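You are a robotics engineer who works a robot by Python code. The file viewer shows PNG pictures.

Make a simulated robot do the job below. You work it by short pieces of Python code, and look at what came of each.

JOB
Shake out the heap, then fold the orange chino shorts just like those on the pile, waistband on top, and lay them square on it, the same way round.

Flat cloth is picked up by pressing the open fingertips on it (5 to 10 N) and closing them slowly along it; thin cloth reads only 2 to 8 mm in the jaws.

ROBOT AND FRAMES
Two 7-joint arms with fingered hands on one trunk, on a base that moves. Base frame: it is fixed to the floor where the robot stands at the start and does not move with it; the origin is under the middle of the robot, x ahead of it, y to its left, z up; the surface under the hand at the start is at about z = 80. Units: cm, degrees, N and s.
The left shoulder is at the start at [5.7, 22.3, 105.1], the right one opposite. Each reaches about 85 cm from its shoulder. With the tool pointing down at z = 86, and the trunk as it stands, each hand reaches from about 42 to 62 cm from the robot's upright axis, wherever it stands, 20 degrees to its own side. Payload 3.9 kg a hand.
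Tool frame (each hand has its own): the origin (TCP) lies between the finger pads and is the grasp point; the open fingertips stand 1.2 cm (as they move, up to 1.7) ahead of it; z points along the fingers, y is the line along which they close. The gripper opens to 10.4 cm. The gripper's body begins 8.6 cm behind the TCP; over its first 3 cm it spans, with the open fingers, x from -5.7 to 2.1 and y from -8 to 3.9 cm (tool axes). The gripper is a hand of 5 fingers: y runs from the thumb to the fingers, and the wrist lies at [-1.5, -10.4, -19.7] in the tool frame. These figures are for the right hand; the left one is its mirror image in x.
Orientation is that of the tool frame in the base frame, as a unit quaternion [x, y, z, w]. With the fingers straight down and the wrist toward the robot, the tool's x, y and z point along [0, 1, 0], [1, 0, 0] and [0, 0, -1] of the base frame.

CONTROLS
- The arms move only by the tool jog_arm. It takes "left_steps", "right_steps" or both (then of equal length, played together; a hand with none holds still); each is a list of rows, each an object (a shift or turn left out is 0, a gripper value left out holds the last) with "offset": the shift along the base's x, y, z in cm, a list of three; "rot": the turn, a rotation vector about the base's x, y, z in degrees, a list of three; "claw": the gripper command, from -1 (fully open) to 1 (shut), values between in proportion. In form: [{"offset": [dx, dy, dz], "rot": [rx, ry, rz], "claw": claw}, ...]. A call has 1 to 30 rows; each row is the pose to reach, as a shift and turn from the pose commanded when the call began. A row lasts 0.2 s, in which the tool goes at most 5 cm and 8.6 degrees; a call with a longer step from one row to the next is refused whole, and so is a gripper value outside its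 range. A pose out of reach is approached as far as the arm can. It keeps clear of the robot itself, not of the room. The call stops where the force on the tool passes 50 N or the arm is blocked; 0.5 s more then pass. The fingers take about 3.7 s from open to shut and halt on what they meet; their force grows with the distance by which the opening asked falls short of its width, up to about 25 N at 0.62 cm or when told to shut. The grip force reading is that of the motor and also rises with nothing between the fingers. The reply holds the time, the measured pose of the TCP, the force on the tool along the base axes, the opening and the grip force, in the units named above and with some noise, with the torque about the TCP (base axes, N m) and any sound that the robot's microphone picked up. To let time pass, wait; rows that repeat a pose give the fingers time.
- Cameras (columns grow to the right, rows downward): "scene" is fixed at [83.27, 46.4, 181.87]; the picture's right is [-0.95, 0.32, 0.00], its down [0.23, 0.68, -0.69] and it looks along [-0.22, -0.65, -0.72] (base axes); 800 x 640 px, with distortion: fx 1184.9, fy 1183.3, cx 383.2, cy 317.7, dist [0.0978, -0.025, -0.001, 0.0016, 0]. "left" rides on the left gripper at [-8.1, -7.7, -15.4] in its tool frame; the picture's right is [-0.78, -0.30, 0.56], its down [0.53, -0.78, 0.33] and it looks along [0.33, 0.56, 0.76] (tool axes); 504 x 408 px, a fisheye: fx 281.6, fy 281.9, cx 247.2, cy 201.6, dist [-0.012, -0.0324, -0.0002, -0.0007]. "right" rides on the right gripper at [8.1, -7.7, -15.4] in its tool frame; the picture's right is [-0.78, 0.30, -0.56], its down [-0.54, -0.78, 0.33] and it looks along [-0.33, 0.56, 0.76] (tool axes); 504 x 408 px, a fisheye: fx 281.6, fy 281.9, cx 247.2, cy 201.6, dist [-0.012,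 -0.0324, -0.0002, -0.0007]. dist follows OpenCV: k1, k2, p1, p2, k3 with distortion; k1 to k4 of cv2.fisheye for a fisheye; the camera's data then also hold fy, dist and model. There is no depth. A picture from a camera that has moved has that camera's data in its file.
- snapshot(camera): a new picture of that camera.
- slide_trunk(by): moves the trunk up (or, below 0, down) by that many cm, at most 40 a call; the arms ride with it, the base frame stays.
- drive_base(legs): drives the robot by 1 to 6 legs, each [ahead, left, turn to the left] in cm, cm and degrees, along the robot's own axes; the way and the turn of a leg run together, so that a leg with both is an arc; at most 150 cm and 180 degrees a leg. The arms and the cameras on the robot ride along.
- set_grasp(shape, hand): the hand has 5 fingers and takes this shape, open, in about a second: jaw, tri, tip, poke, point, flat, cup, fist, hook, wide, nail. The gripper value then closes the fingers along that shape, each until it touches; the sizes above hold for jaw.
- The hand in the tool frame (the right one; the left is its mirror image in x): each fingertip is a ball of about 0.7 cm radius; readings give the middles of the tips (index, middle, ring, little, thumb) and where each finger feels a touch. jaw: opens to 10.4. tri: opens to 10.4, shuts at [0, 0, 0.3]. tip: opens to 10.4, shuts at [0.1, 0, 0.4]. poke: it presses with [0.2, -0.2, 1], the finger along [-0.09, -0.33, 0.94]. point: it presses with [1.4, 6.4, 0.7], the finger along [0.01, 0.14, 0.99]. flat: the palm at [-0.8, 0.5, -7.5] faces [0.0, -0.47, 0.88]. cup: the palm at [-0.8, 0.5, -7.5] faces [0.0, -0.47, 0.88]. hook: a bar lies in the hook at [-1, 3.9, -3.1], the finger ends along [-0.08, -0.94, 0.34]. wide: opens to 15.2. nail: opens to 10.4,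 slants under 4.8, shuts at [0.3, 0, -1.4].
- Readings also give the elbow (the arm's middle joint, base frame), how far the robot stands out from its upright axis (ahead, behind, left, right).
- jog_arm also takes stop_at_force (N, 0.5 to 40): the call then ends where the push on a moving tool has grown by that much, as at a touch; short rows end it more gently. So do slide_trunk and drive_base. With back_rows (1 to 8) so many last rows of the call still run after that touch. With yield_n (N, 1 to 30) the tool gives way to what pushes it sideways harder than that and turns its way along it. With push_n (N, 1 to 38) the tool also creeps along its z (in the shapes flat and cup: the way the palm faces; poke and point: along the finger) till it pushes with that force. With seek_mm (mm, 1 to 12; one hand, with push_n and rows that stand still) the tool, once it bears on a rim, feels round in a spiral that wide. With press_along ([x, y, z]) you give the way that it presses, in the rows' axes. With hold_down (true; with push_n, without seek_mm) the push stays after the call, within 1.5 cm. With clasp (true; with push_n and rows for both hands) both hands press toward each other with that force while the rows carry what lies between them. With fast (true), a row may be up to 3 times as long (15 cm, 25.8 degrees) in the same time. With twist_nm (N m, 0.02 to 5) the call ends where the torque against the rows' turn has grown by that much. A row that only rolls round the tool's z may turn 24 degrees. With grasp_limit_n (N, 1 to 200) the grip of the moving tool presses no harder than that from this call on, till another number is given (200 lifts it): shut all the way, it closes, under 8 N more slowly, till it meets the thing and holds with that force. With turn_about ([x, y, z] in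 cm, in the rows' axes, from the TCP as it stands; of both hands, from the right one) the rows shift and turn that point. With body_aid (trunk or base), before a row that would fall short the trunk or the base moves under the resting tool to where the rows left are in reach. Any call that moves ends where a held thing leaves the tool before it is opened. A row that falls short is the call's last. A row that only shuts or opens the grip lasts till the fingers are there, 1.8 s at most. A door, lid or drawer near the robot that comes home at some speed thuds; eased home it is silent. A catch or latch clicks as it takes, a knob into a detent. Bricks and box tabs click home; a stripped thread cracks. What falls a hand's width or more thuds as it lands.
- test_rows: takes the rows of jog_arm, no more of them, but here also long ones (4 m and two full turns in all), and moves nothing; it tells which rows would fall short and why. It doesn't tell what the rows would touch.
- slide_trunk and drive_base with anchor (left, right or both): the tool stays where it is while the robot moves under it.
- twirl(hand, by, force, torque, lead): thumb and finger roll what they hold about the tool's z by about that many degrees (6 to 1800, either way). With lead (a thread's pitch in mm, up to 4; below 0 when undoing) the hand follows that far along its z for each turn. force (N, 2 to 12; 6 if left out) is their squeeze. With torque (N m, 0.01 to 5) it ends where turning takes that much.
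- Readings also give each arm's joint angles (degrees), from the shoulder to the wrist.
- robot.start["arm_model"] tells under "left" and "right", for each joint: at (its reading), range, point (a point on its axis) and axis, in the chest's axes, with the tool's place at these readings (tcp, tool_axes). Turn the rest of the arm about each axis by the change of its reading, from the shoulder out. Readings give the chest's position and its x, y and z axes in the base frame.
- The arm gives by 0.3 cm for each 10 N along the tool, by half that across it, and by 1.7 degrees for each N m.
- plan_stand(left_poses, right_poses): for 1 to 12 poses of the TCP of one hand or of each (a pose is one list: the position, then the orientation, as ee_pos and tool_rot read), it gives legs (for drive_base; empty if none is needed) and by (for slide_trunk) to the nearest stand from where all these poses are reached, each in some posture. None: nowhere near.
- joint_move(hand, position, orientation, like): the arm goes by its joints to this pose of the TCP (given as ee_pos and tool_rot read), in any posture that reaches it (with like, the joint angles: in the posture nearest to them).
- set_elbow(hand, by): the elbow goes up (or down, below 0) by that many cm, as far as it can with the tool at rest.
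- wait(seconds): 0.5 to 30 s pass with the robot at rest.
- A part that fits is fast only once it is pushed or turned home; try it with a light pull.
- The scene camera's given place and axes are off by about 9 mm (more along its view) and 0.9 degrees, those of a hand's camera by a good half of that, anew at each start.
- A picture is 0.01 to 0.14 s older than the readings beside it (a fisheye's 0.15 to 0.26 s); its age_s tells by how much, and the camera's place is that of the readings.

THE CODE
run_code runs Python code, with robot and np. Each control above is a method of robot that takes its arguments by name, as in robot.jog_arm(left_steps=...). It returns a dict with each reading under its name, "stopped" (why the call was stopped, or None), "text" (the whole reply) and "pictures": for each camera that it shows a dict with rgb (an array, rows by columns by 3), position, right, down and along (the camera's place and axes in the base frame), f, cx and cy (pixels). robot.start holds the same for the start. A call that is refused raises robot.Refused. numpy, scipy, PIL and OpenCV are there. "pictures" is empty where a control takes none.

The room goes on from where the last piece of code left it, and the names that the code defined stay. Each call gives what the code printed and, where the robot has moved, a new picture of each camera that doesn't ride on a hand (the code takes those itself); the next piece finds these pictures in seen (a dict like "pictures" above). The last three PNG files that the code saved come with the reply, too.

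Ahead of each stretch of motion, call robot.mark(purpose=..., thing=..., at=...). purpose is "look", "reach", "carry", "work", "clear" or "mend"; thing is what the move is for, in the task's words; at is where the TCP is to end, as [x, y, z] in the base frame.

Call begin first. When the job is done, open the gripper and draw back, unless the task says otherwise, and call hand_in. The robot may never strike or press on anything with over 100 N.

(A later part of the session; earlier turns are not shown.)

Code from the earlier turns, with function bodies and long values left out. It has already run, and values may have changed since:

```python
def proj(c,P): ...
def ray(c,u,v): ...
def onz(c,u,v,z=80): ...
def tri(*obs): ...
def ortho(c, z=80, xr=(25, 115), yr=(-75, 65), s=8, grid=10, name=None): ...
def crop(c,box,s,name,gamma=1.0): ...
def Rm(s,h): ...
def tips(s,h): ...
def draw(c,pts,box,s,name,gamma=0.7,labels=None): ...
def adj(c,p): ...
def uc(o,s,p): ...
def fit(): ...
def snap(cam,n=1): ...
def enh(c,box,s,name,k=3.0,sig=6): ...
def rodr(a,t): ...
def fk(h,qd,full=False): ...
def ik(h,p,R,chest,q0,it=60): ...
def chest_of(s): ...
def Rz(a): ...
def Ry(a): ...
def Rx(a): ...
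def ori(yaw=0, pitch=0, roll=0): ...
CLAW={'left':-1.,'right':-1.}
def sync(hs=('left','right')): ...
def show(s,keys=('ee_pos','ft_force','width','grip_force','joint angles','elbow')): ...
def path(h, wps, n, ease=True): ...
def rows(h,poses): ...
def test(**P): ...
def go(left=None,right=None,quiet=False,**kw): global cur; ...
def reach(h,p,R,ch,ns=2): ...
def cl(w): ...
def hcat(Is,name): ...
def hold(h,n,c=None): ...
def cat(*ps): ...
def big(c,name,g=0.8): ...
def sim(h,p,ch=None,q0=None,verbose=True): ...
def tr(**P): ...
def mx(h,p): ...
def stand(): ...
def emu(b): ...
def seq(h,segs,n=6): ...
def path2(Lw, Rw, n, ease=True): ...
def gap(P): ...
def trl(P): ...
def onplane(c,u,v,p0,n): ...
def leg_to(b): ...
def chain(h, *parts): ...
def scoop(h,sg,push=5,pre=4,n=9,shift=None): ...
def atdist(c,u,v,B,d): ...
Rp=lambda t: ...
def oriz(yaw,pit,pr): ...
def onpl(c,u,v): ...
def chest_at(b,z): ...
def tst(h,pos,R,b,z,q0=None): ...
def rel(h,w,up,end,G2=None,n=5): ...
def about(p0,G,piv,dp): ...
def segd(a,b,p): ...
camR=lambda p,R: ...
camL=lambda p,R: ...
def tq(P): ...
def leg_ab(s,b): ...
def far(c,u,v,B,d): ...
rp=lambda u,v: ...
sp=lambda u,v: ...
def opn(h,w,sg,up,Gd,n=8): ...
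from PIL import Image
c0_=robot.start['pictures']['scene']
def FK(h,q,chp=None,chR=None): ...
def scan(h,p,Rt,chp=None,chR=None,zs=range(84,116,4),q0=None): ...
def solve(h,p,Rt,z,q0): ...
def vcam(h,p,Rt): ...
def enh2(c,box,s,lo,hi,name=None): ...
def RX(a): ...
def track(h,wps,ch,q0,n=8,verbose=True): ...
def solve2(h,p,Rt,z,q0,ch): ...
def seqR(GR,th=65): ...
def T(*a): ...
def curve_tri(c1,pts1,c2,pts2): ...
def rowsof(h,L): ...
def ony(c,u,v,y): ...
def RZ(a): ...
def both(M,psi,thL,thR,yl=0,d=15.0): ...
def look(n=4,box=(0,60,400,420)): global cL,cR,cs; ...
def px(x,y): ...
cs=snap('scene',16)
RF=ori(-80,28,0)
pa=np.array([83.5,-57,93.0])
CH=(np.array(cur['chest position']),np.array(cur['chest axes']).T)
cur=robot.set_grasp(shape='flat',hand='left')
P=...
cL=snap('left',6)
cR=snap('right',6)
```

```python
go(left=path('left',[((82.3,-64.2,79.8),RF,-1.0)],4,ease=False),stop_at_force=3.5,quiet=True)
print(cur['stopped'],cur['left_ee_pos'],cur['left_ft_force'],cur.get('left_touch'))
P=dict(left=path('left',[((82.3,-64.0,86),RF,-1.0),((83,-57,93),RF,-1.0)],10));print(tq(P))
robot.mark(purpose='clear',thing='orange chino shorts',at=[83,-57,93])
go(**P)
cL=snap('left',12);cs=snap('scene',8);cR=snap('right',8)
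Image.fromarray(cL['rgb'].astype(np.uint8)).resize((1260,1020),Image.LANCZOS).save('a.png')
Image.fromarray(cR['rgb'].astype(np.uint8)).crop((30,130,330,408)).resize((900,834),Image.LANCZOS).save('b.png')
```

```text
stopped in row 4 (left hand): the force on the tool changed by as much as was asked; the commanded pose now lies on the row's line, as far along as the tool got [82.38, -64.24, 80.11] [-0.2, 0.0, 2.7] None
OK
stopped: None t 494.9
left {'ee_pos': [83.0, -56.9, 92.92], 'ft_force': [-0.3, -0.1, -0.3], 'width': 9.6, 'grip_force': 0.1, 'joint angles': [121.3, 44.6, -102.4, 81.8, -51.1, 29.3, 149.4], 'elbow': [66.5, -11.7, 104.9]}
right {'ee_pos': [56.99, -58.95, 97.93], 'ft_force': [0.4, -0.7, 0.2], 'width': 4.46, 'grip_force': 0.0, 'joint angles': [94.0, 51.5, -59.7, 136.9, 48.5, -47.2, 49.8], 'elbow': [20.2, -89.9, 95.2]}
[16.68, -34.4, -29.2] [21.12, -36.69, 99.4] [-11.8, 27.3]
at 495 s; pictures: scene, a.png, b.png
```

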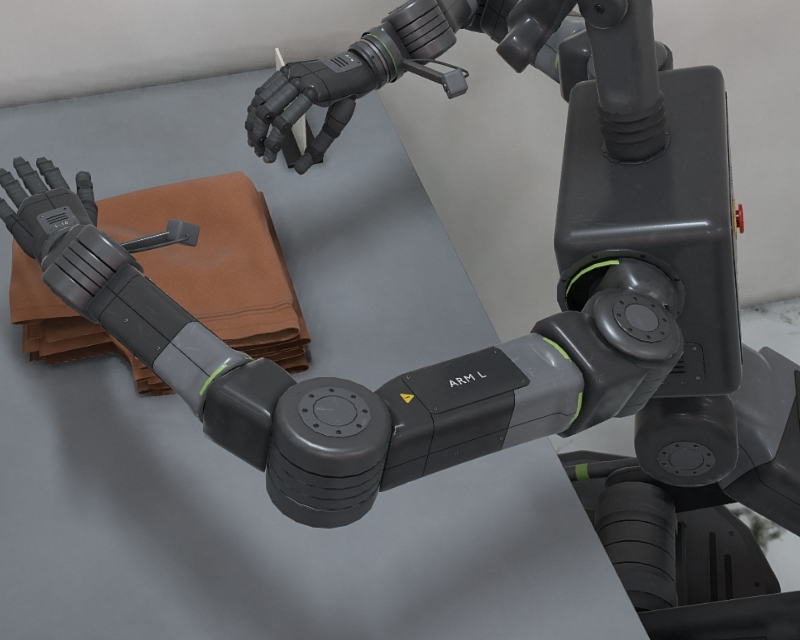

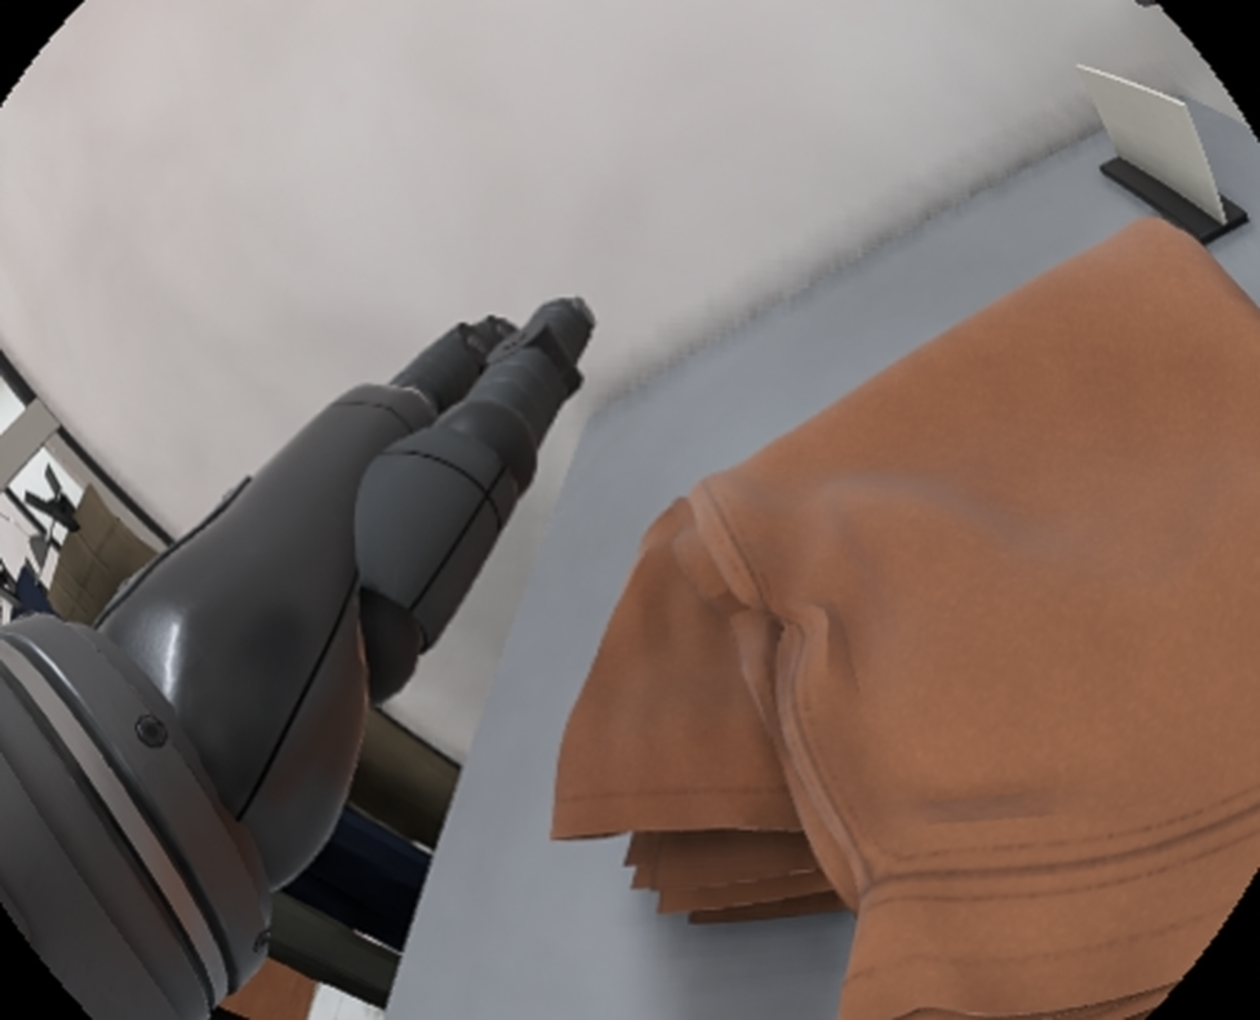

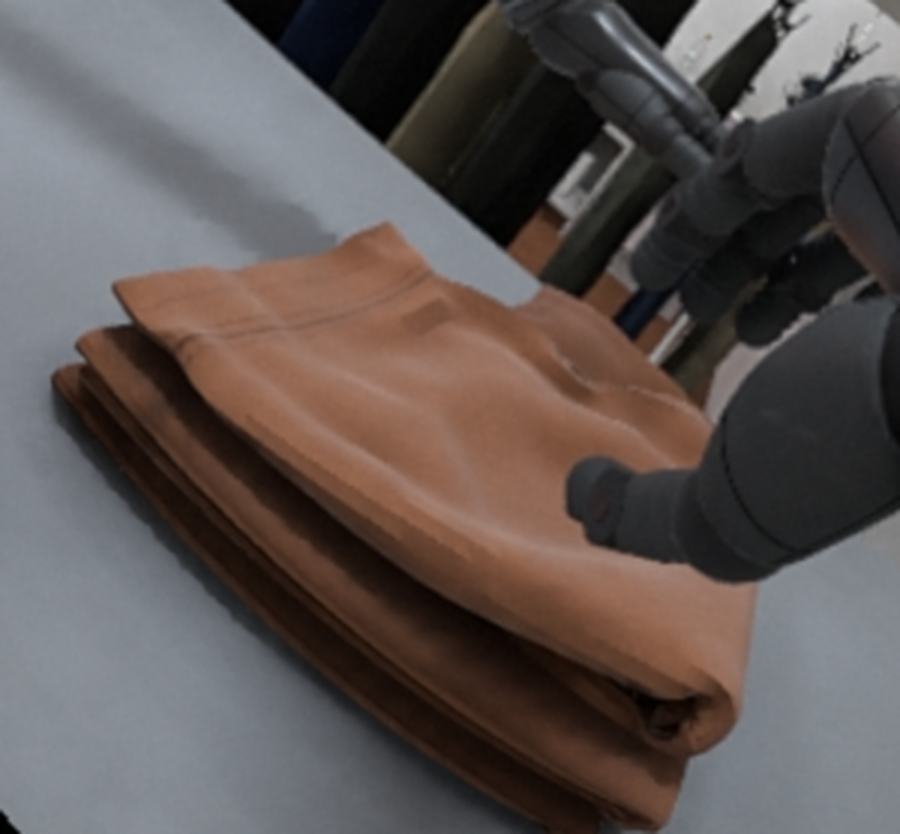

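```python
print('near fold corner',T((cL,1152/2.5,218/2.5),(cs,240,172)))
# near side loop, seen by the right camera, on the plane x=60
def onx(c,u,v,x):
    r=ray(c,u,v);o_,d_=(r if isinstance(r,tuple) else (np.array(c['position']),r))
    return np.array(o_)+np.array(d_)*(x-o_[0])/d_[0]
for nm_,(x,y) in dict(loop_out=(738,710),loop_bot=(685,752),loop_top=(700,665),loop_top2=(600,625),edge_mid=(400,510),pile_FN=(675,800),waist=(115,285)).items():
    print(nm_,[onx(cR,30+x/3,130+y/3,xx).round(1) for xx in(58,60,62)])
# fold skyline: left camera against the scene camera
sky_s=[(100,199),(130,191),(170,183),(205,177),(240,172)]
curve_tri(cL,[(800/2.5,425/2.5),(900/2.5,360/2.5),(1000/2.5,298/2.5),(1100/2.5,242/2.5)],cs,sky_s)
enh2(cs,(0,150,340,410),4,10,180,'a.png')
```

```text
near fold corner (array([ 60.7, -68.1,  89.7]), [0.07, 0.07])
loop_out [array([ 58. , -68.1,  90.8]), array([ 60. , -69.2,  89.4]), array([ 62. , -70.3,  88. ])]
loop_bot [array([ 58. , -68.1,  88.2]), array([ 60. , -69.3,  86.6]), array([ 62. , -70.4,  84.9])]
loop_top [array([ 58. , -66. ,  91.5]), array([ 60. , -66.9,  90.1]), array([ 62. , -67.9,  88.8])]
loop_top2 [array([ 58. , -63. ,  90.7]), array([ 60. , -63.6,  89.3]), array([ 62. , -64.2,  87.8])]
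edge_mid [array([ 58. , -56.5,  89.7]), array([ 60. , -56.5,  88.1]), array([ 62. , -56.4,  86.6])]
pile_FN [array([ 58. , -69.5,  86.1]), array([ 60. , -70.8,  84.2]), array([ 62. , -72.1,  82.3])]
waist [array([ 58. , -45.1,  88.4]), array([ 60. , -43.9,  86.7]), array([ 62. , -42.7,  85.1])]
   (array([ 77.9, -68.6,  89.3]), [0.27, 0.27])
   (array([ 73.3, -70.9,  88. ]), [0.03, 0.03])
   (array([ 68.3, -69.6,  89. ]), [0.01, 0.01])
   (array([ 63.3, -68.5,  89.6]), [0.02, 0.02])
at 495 s; pictures: a.png
```

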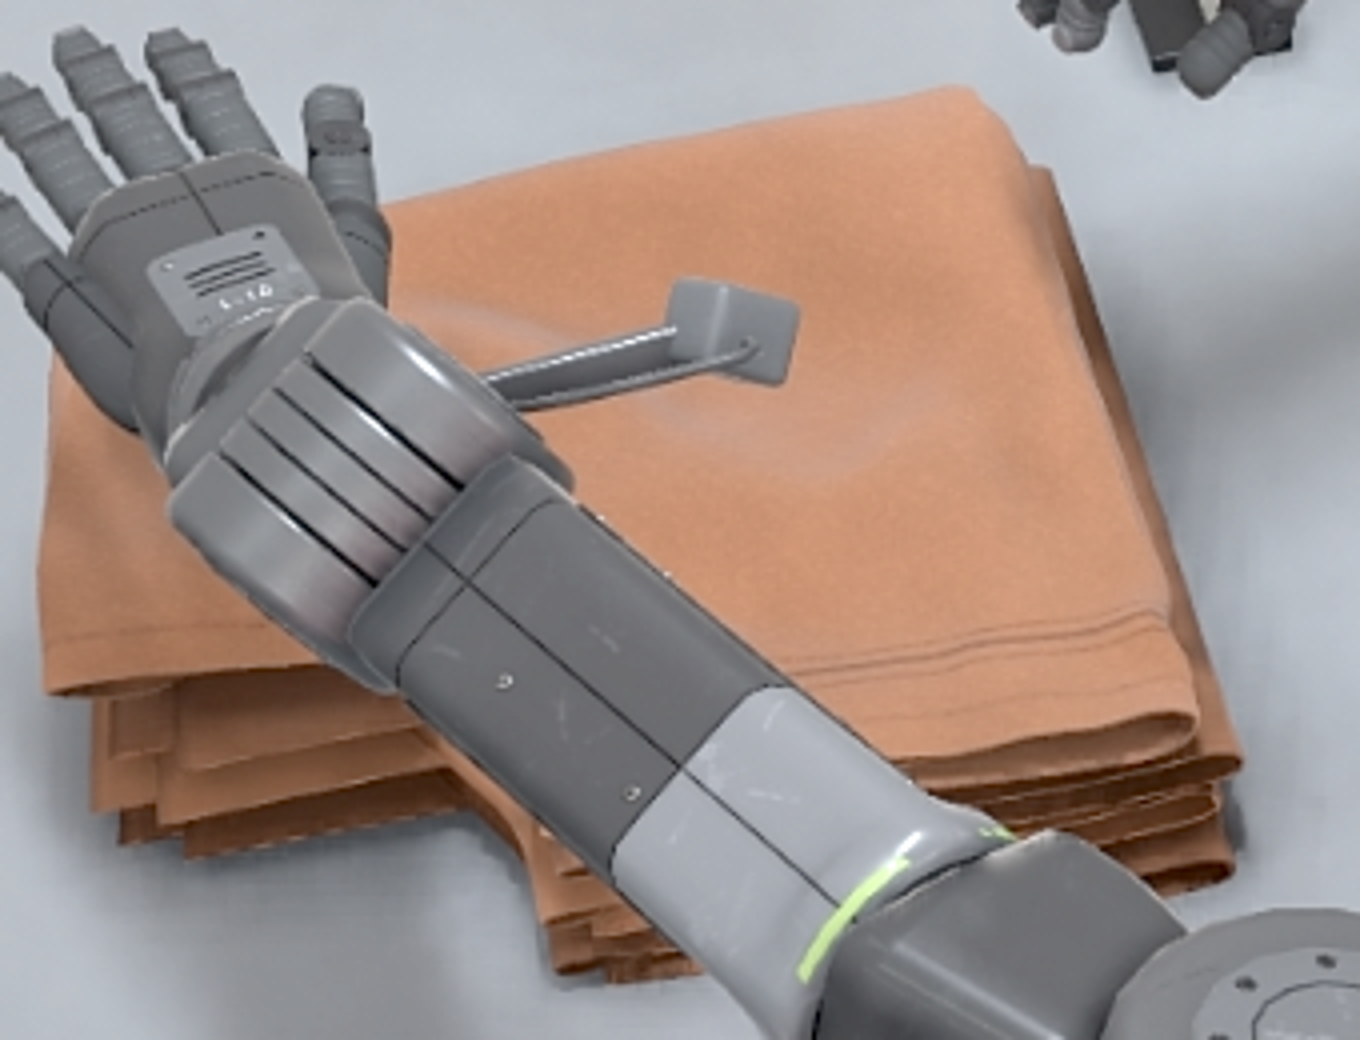

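```python
RFr=ori(-4,28,0)
CH=(np.array(cur['chest position']),np.array(cur['chest axes']).T)
track('right',[((65,-65,90),RFr),((66.5,-66.3,85),RFr),((66.5,-67,80.2),RFr),((66,-66,88),RFr),((60,-64,98),RFr)],CH,cur['right_joint angles'])
track('left',[((78,-38,98),ori(-75,35,0))],CH,cur['left_joint angles']);
RFr2=ori(12,28,0)
track('right',[((65,-65,90),RFr2),((66.5,-66.3,85),RFr2),((66.5,-67,80.2),RFr2),((66,-66,88),RFr2),((60,-64,98),RFr2)],CH,cur['right_joint angles']);
```

```text
right [ 65. -65.  90.] [ 93.  38. -68. 122.  35. -70.  59.] err 0.0 el [ 28. -87.  94.] wr [ 46. -65. 103.] min el y,z -90 94
  right [ 66. -66.  85.] [ 87.  39. -71. 119.  29. -63.  59.] err 0.0 el [ 27. -87.  91.] wr [ 48. -66.  98.] min el y,z -87 91
  right [ 66. -67.  80.] [ 82.  40. -73. 118.  22. -58.  60.] err 0.0 el [ 25. -87.  88.] wr [ 48. -67.  93.] min el y,z -87 88
  right [ 66. -66.  88.] [ 91.  39. -69. 120.  33. -66.  58.] err 0.0 el [ 27. -87.  93.] wr [ 47. -66. 101.] min el y,z -87 89
  right [ 60. -64.  98.] [104.  40. -61. 129.  50. -79.  60.] err 0.0 el [ 27. -88.  99.] wr [ 41. -64. 111.] min el y,z -88 93
  left [ 78. -38.  98.] [ 132.   80. -102.  108.  -52.   35.  150.] err 0.0 el [ 57.   6. 101.] wr [ 74. -18. 108.] min el y,z -9 101
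  right [ 65. -65.  90.] [ 94.  44. -69. 118.  52. -50.  40.] err 0.0 el [ 24. -89.  95.] wr [ 47. -70. 103.] min el y,z -90 95
  right [ 66. -66.  85.] [ 89.  44. -71. 114.  47. -44.  38.] err 0.0 el [ 24. -88.  92.] wr [ 49. -72.  98.] min el y,z -89 92
  right [ 66. -67.  80.] [ 83.  45. -73. 112.  41. -39.  38.] err 0.0 el [ 23. -88.  90.] wr [ 49. -72.  93.] min el y,z -88 90
  right [ 66. -66.  88.] [ 92.  44. -70. 115.  51. -47.  38.] err 0.0 el [ 24. -88.  94.] wr [ 48. -71. 101.] min el y,z -88 90
  right [ 60. -64.  98.] [104.  48. -64. 124.  64. -59.  42.] err 0.0 el [ 23. -89.  99.] wr [ 42. -69. 111.] min el y,z -89 94
at 495 s; pictures: none, as the robot has not moved
```

```python
RFr=ori(-9,28,0)
robot.mark(purpose='work',thing='fold of the orange chino shorts',at=[66.5,-67,80.3])
cur=robot.set_grasp(shape='flat',hand='right');sync();CLAW['right']=-1.0;CLAW['left']=-1.0
P=path2([((81.5,-49,96),ori(-79,30,0),-1.0),((80,-43,99),ori(-78,32,0),-1.0),((79.5,-41,100),ori(-77,33,0),-1.0)],
        [((63.5,-64,91.5),ori(-2,31,0),-1.0),((66.3,-66.6,85.5),RFr,-1.0),((66.5,-67,82.0),RFr,-1.0)],12)
r_=tq(P);print(r_);sim('right',P['right']);sim('left',P['left'])
if r_=='OK':
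    go(**P,quiet=True);print(cur['right_ft_force'],cur.get('right_touch'),cur['right_elbow'])
    go(right=path('right',[((66.5,-67,79.7),RFr,-1.0)],6,ease=False),stop_at_force=4)
    print(cur.get('right_touch'),tips(cur,'right').round(1))
    cL=snap('left',6);Image.fromarray(cL['rgb'].astype(np.uint8)).resize((1260,1020),Image.LANCZOS).save('a.png')
```

```text
OK
   right [ 84.  38. -73. 119.  21. -66.  64.] err 0.0 elbow [ 27. -86.  89.] wrist [ 48. -66.  95.]
   left [ 132.   72. -100.  101.  -51.   38.  151.] err 0.0 elbow [ 60.   2. 103.] wrist [ 77. -22. 111.]
[0.3, -0.2, 0.3] None [26.7, -86.5, 89.4]
stopped: stopped in row 6 (right hand): the force on the tool changed by as much as was asked; the commanded pose now lies on the row's line, as far along as the tool got t 501.5
left {'ee_pos': [79.44, -41.02, 100.03], 'ft_force': [-0.5, 0.1, -0.1], 'width': 9.6, 'grip_force': 0.0, 'joint angles': [130.8, 72.1, -98.8, 101.2, -51.0, 38.3, 150.6], 'elbow': [59.5, 2.4, 103.4]}
right {'ee_pos': [66.48, -66.99, 80.29], 'ft_force': [0.5, 0.2, 2.0], 'width': 0.0, 'grip_force': 0.0, 'joint angles': [81.7, 37.6, -73.5, 118.4, 18.2, -65.6, 64.5], 'elbow': [26.3, -86.3, 88.3]}
[16.68, -34.4, -29.2] [21.09, -36.55, 99.47] [-11.9, 27.2]
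None [[ 73.9 -67.   86.9]
 [ 74.7 -69.3  86.9]
 [ 73.5 -71.3  87. ]
 [ 70.6 -73.2  87. ]
 [ 69.9 -63.3  87. ]]
at 502 s; pictures: scene, a.png
```

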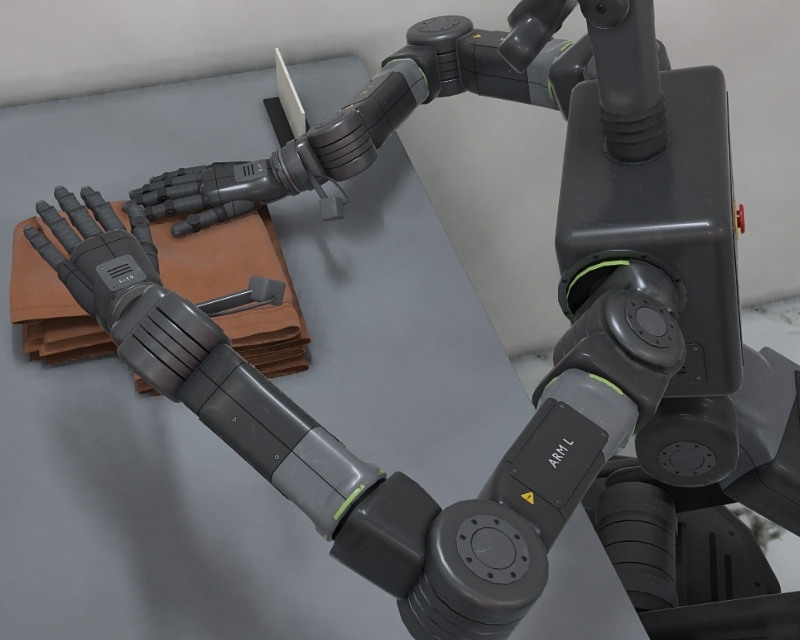

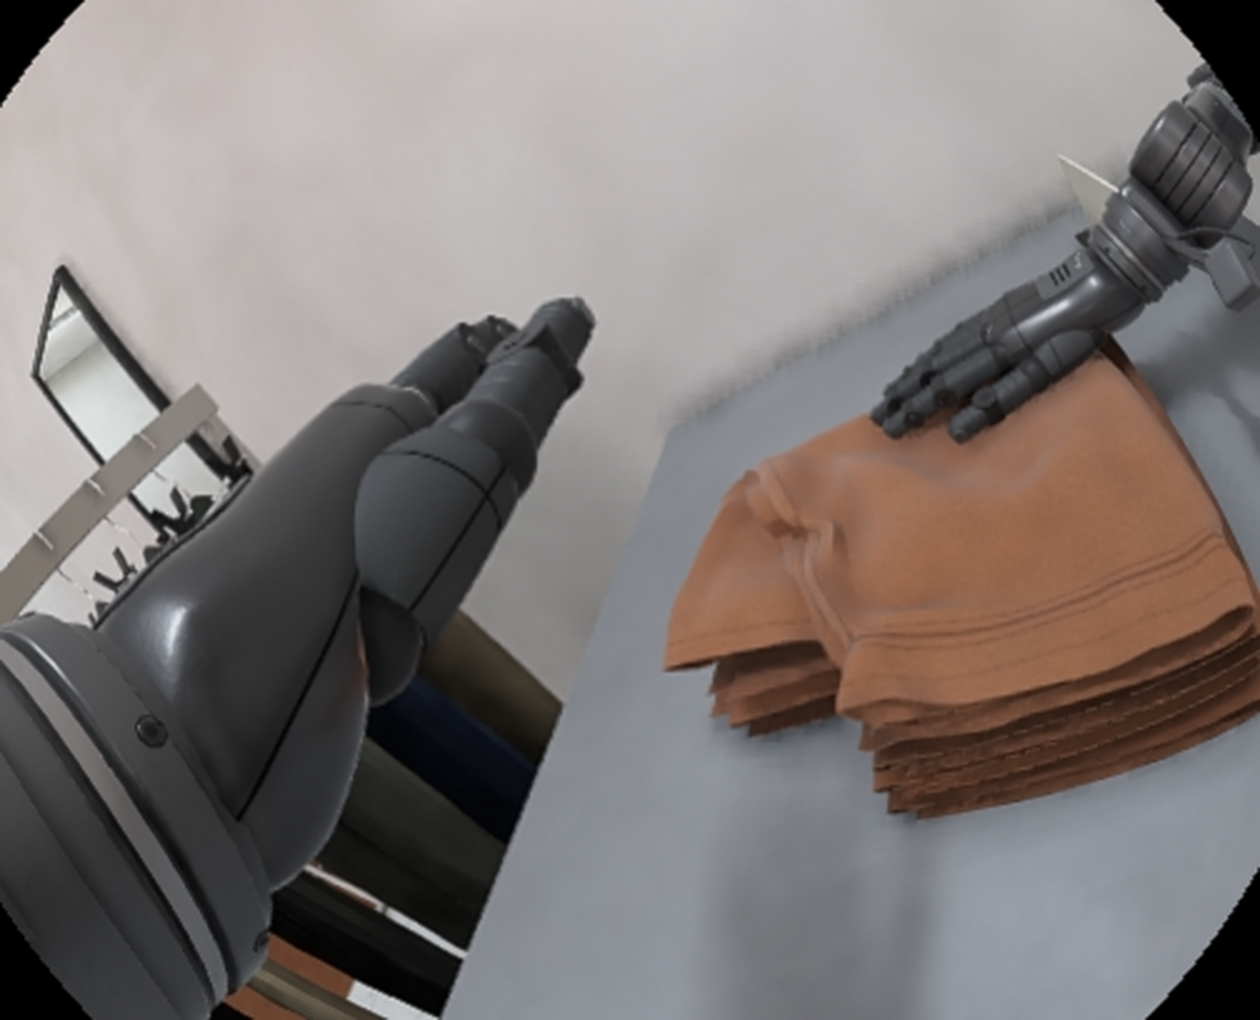

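```python
P=path2([((78.5,-37,99),ori(-75,33,0),-1.0),((76,-28,96),ori(-68,35,0),-1.0),((74,-21,94),ori(-62,36,0),-1.0)],
        [((66.4,-67,85.5),RFr,-1.0),((63,-67,94),ori(0,28,0),-1.0),((55,-68,102),ori(10,28,0),-1.0)],13)
r_=tq(P);print(r_);sim('right',P['right']);sim('left',P['left'])
CH=(np.array(cur['chest position']),np.array(cur['chest axes']).T)
track('right',[(p_,R__) for p_,R__,c_ in P['right'][2::3]],CH,cur['right_joint angles']);
```

```text
OK
   right [105.  57. -55. 126.  76. -63.  35.] err 0.0 elbow [ 17. -90. 100.] wrist [ 37. -73. 115.]
   left [133. 113. -98. 120. -56.  45. 146.] err 0.0 elbow [42. 13. 93.] wrist [ 66.  -3. 104.]
  right [ 66. -67.  85.] [ 87.  38. -71. 119.  25. -68.  63.] err 0.0 el [ 27. -87.  91.] wr [ 48. -66.  97.] min el y,z -87 89
  right [ 64. -67.  91.] [ 94.  42. -66. 122.  40. -66.  55.] err 0.0 el [ 26. -88.  95.] wr [ 46. -68. 104.] min el y,z -88 91
  right [ 60. -67.  97.] [101.  49. -61. 124.  58. -64.  45.] err 0.0 el [ 22. -89.  98.] wr [ 42. -70. 110.] min el y,z -89 95
  right [ 56. -68. 101.] [104.  55. -56. 126.  73. -63.  38.] err 0.0 el [ 18. -90.  99.] wr [ 38. -72. 114.] min el y,z -90 98
at 502 s; pictures: scene
```

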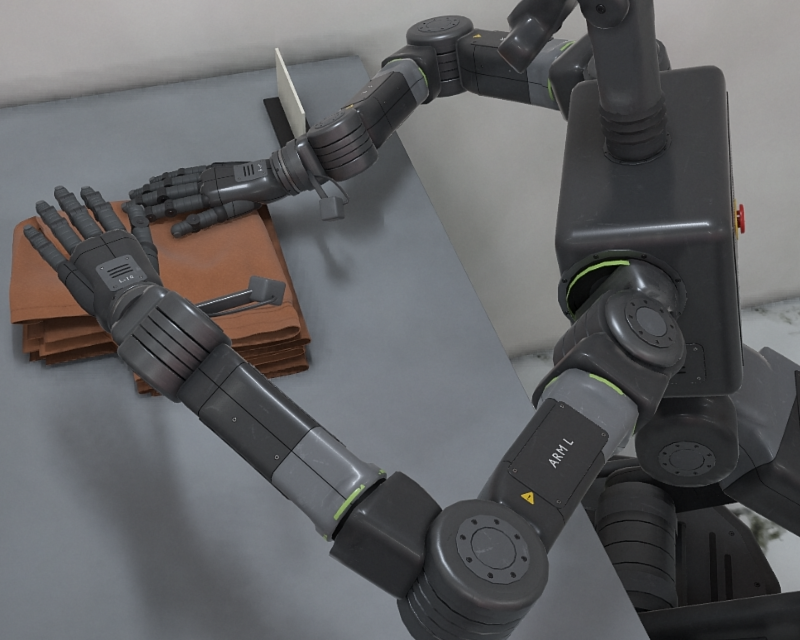

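```python
robot.mark(purpose='clear',thing='orange chino shorts',at=[55,-68,102])
go(**P)
cs=snap('scene',12);cL=snap('left',12);cR=snap('right',12)
I=Image.new('RGB',(2040,780));I.paste(enh2(c0_,(0,150,340,410),3,10,180),(0,0));I.paste(enh2(cs,(0,150,340,410),3,10,180),(1020,0));I.resize((1836,702),Image.LANCZOS).save('a.png')
Image.fromarray(cL['rgb'].astype(np.uint8)).resize((1260,1020),Image.LANCZOS).save('b.png')
Image.fromarray(cR['rgb'].astype(np.uint8)).resize((1260,1020),Image.LANCZOS).save('c.png')
```

```text
stopped: None t 505.2
left {'ee_pos': [73.89, -21.06, 94.05], 'ft_force': [-0.6, 0.2, 0.0], 'width': 9.6, 'grip_force': 0.0, 'joint angles': [131.1, 112.6, -96.2, 119.7, -54.5, 45.0, 145.5], 'elbow': [41.9, 12.8, 93.5]}
right {'ee_pos': [55.1, -68.04, 101.85], 'ft_force': [0.3, -0.2, -0.1], 'width': 0.0, 'grip_force': 0.0, 'joint angles': [104.4, 56.5, -53.8, 126.4, 75.4, -63.5, 36.1], 'elbow': [17.5, -90.5, 99.4]}
[16.68, -34.4, -29.2] [21.01, -36.54, 99.39] [-11.9, 27.2]
at 505 s; pictures: scene, a.png, b.png, c.png
```

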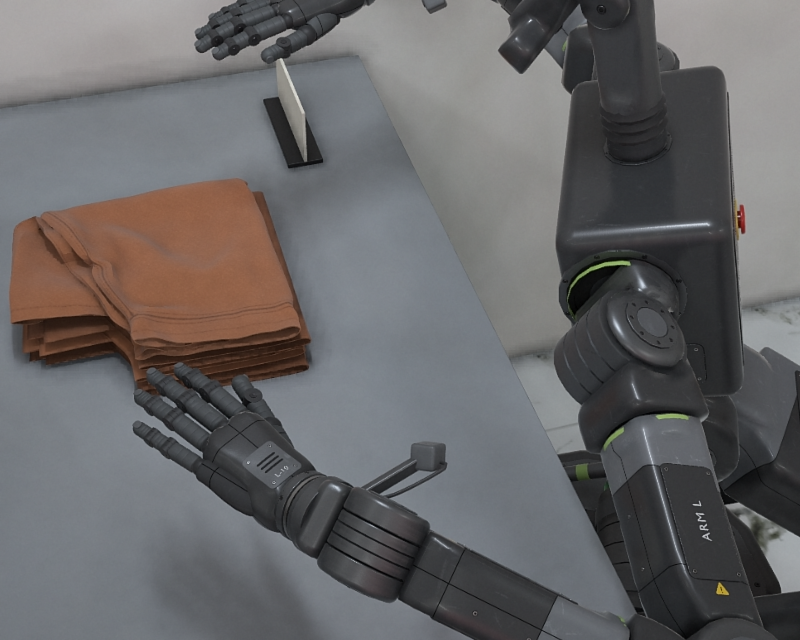

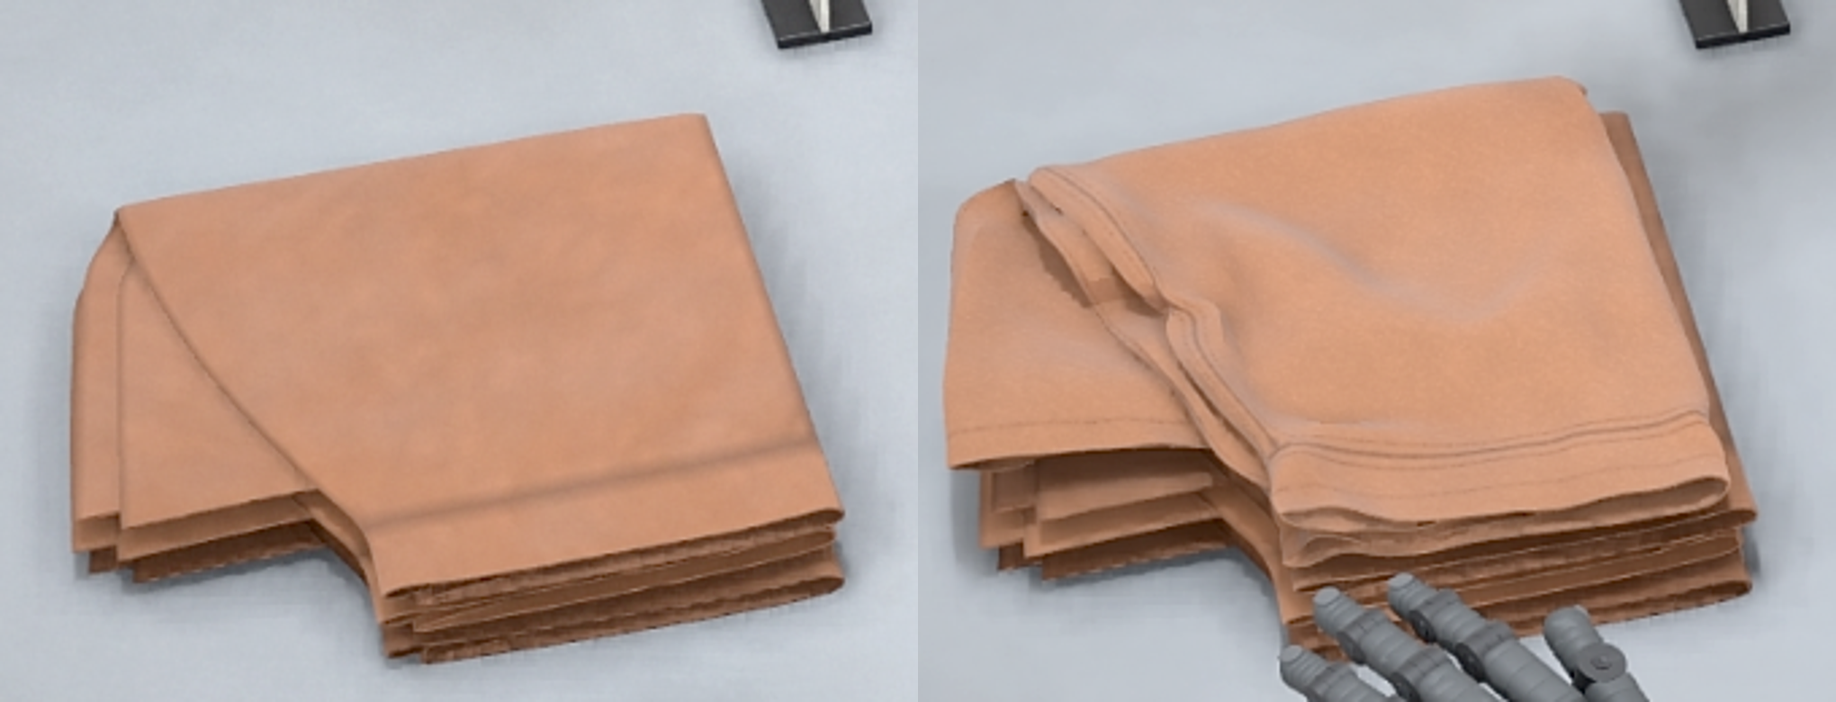

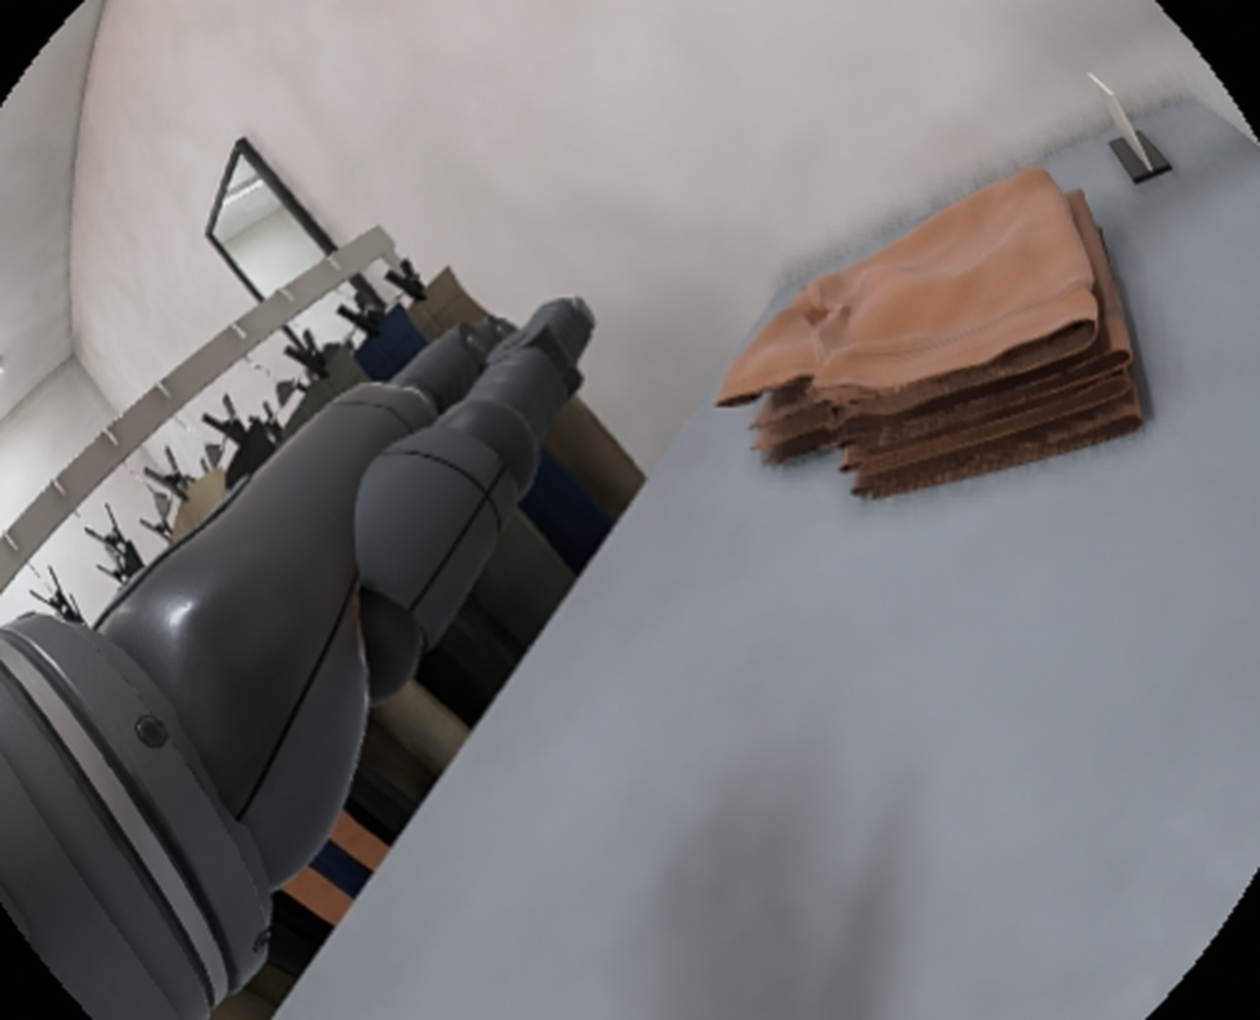

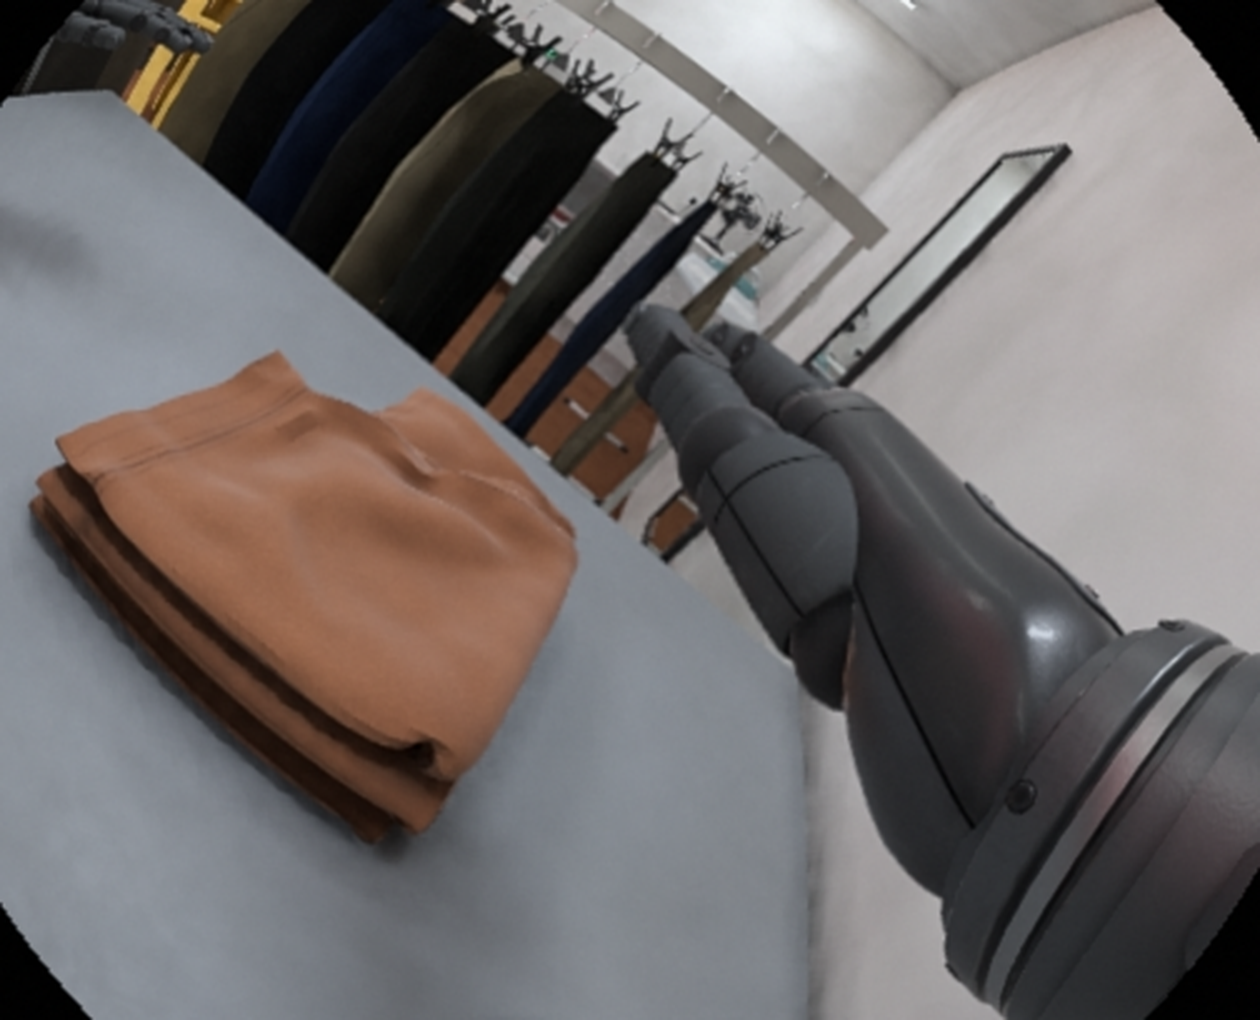

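```python
def sp_(x,y): return (cs,(x/0.9-1020)/3,150+y/0.9/3)
print('waist near',T(sp_(1728,487),(cL,1097/2.5,322/2.5),(cR,56/2.5,440/2.5)),'pile',T(sp_(1756,517),(cL,1131/2.5,355/2.5),(cR,37/2.5,483/2.5)))
print('waist far',T(sp_(1280,517),(cR,279/2.5,351/2.5)))
print('hem far',T(sp_(948,467),(cL,717/2.5,405/2.5),(cR,422/2.5,388/2.5)))
print('fold near',T(sp_(1570,80),(cL,1042/2.5,170/2.5),(cR,455/2.5,765/2.5)),'pile',T(sp_(1624,114),(cL,1083/2.5,190/2.5),(cR,418/2.5,832/2.5)))
print('fold far',T(sp_(1018,180),(cR,575/2.5,535/2.5)))
print(cur['left_fingertips'],cur['left_width'],cur['right_fingertips'],cur['right_width'],CLAW)
```

```text
waist near (array([ 60.6, -43.5,  86. ]), [0.16, 0.17, 0.07]) pile (array([ 59.4, -43.6,  83.6]), [0.15, 0.17, 0.06])
waist far (array([ 78.5, -46.2,  87.5]), [0.15, 0.15])
hem far (array([ 90.5, -54.4,  86.4]), [0.17, 0.21, 0.15])
fold near (array([ 60.3, -69.5,  87.4]), [0.06, 0.07, 0.02]) pile (array([ 57.8, -70. ,  84.3]), [0.06, 0.11, 0.09])
fold far (array([ 85.4, -70.8,  87.2]), [0.13, 0.13])
[[-1.13, 9.63, -2.53], [1.04, 10.71, -1.86], [3.25, 9.79, -2.45], [5.51, 7.61, -3.67], [-4.07, 5.62, -4.72]] 9.6 [[1.15, 9.59, -2.48], [-0.99, 10.59, -1.9], [-3.24, 9.84, -2.44], [-5.5, 7.55, -3.63], [4.17, 5.59, -4.68]] 0.0 {'left': -1.0, 'right': -1.0}
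at 505 s; pictures: none, as the robot has not moved
```

```python
robot.mark(purpose='clear',thing='orange chino shorts',at=[55.1,-68,101.9])
cur=robot.set_grasp(shape='jaw',hand='right');sync();show(cur)
```

```text
stopped: None t 506.1
left {'ee_pos': [73.89, -21.07, 94.06], 'ft_force': [-0.6, 0.0, -0.1], 'width': 9.6, 'grip_force': 0.0, 'joint angles': [131.1, 112.5, -96.2, 119.7, -54.5, 45.0, 145.5], 'elbow': [41.9, 12.8, 93.5]}
right {'ee_pos': [55.09, -68.04, 101.84], 'ft_force': [0.2, -0.2, -0.1], 'width': 9.96, 'grip_force': 0.1, 'joint angles': [104.4, 56.5, -53.8, 126.4, 75.4, -63.5, 36.1], 'elbow': [17.5, -90.5, 99.3]}
[16.68, -34.4, -29.2] [21.01, -36.54, 99.39] [-11.9, 27.2]
at 506 s; pictures: scene
```

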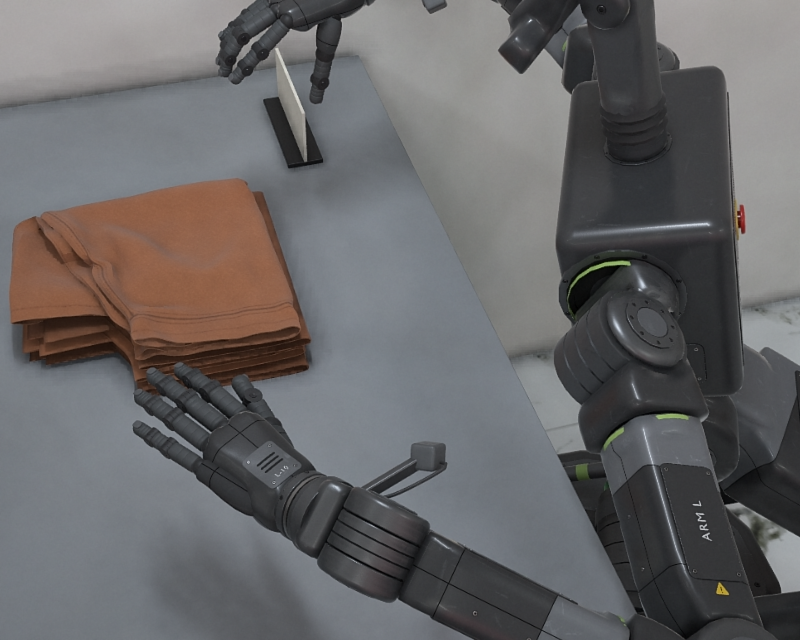

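Request:
hand_in()

```text
Handed in.
```

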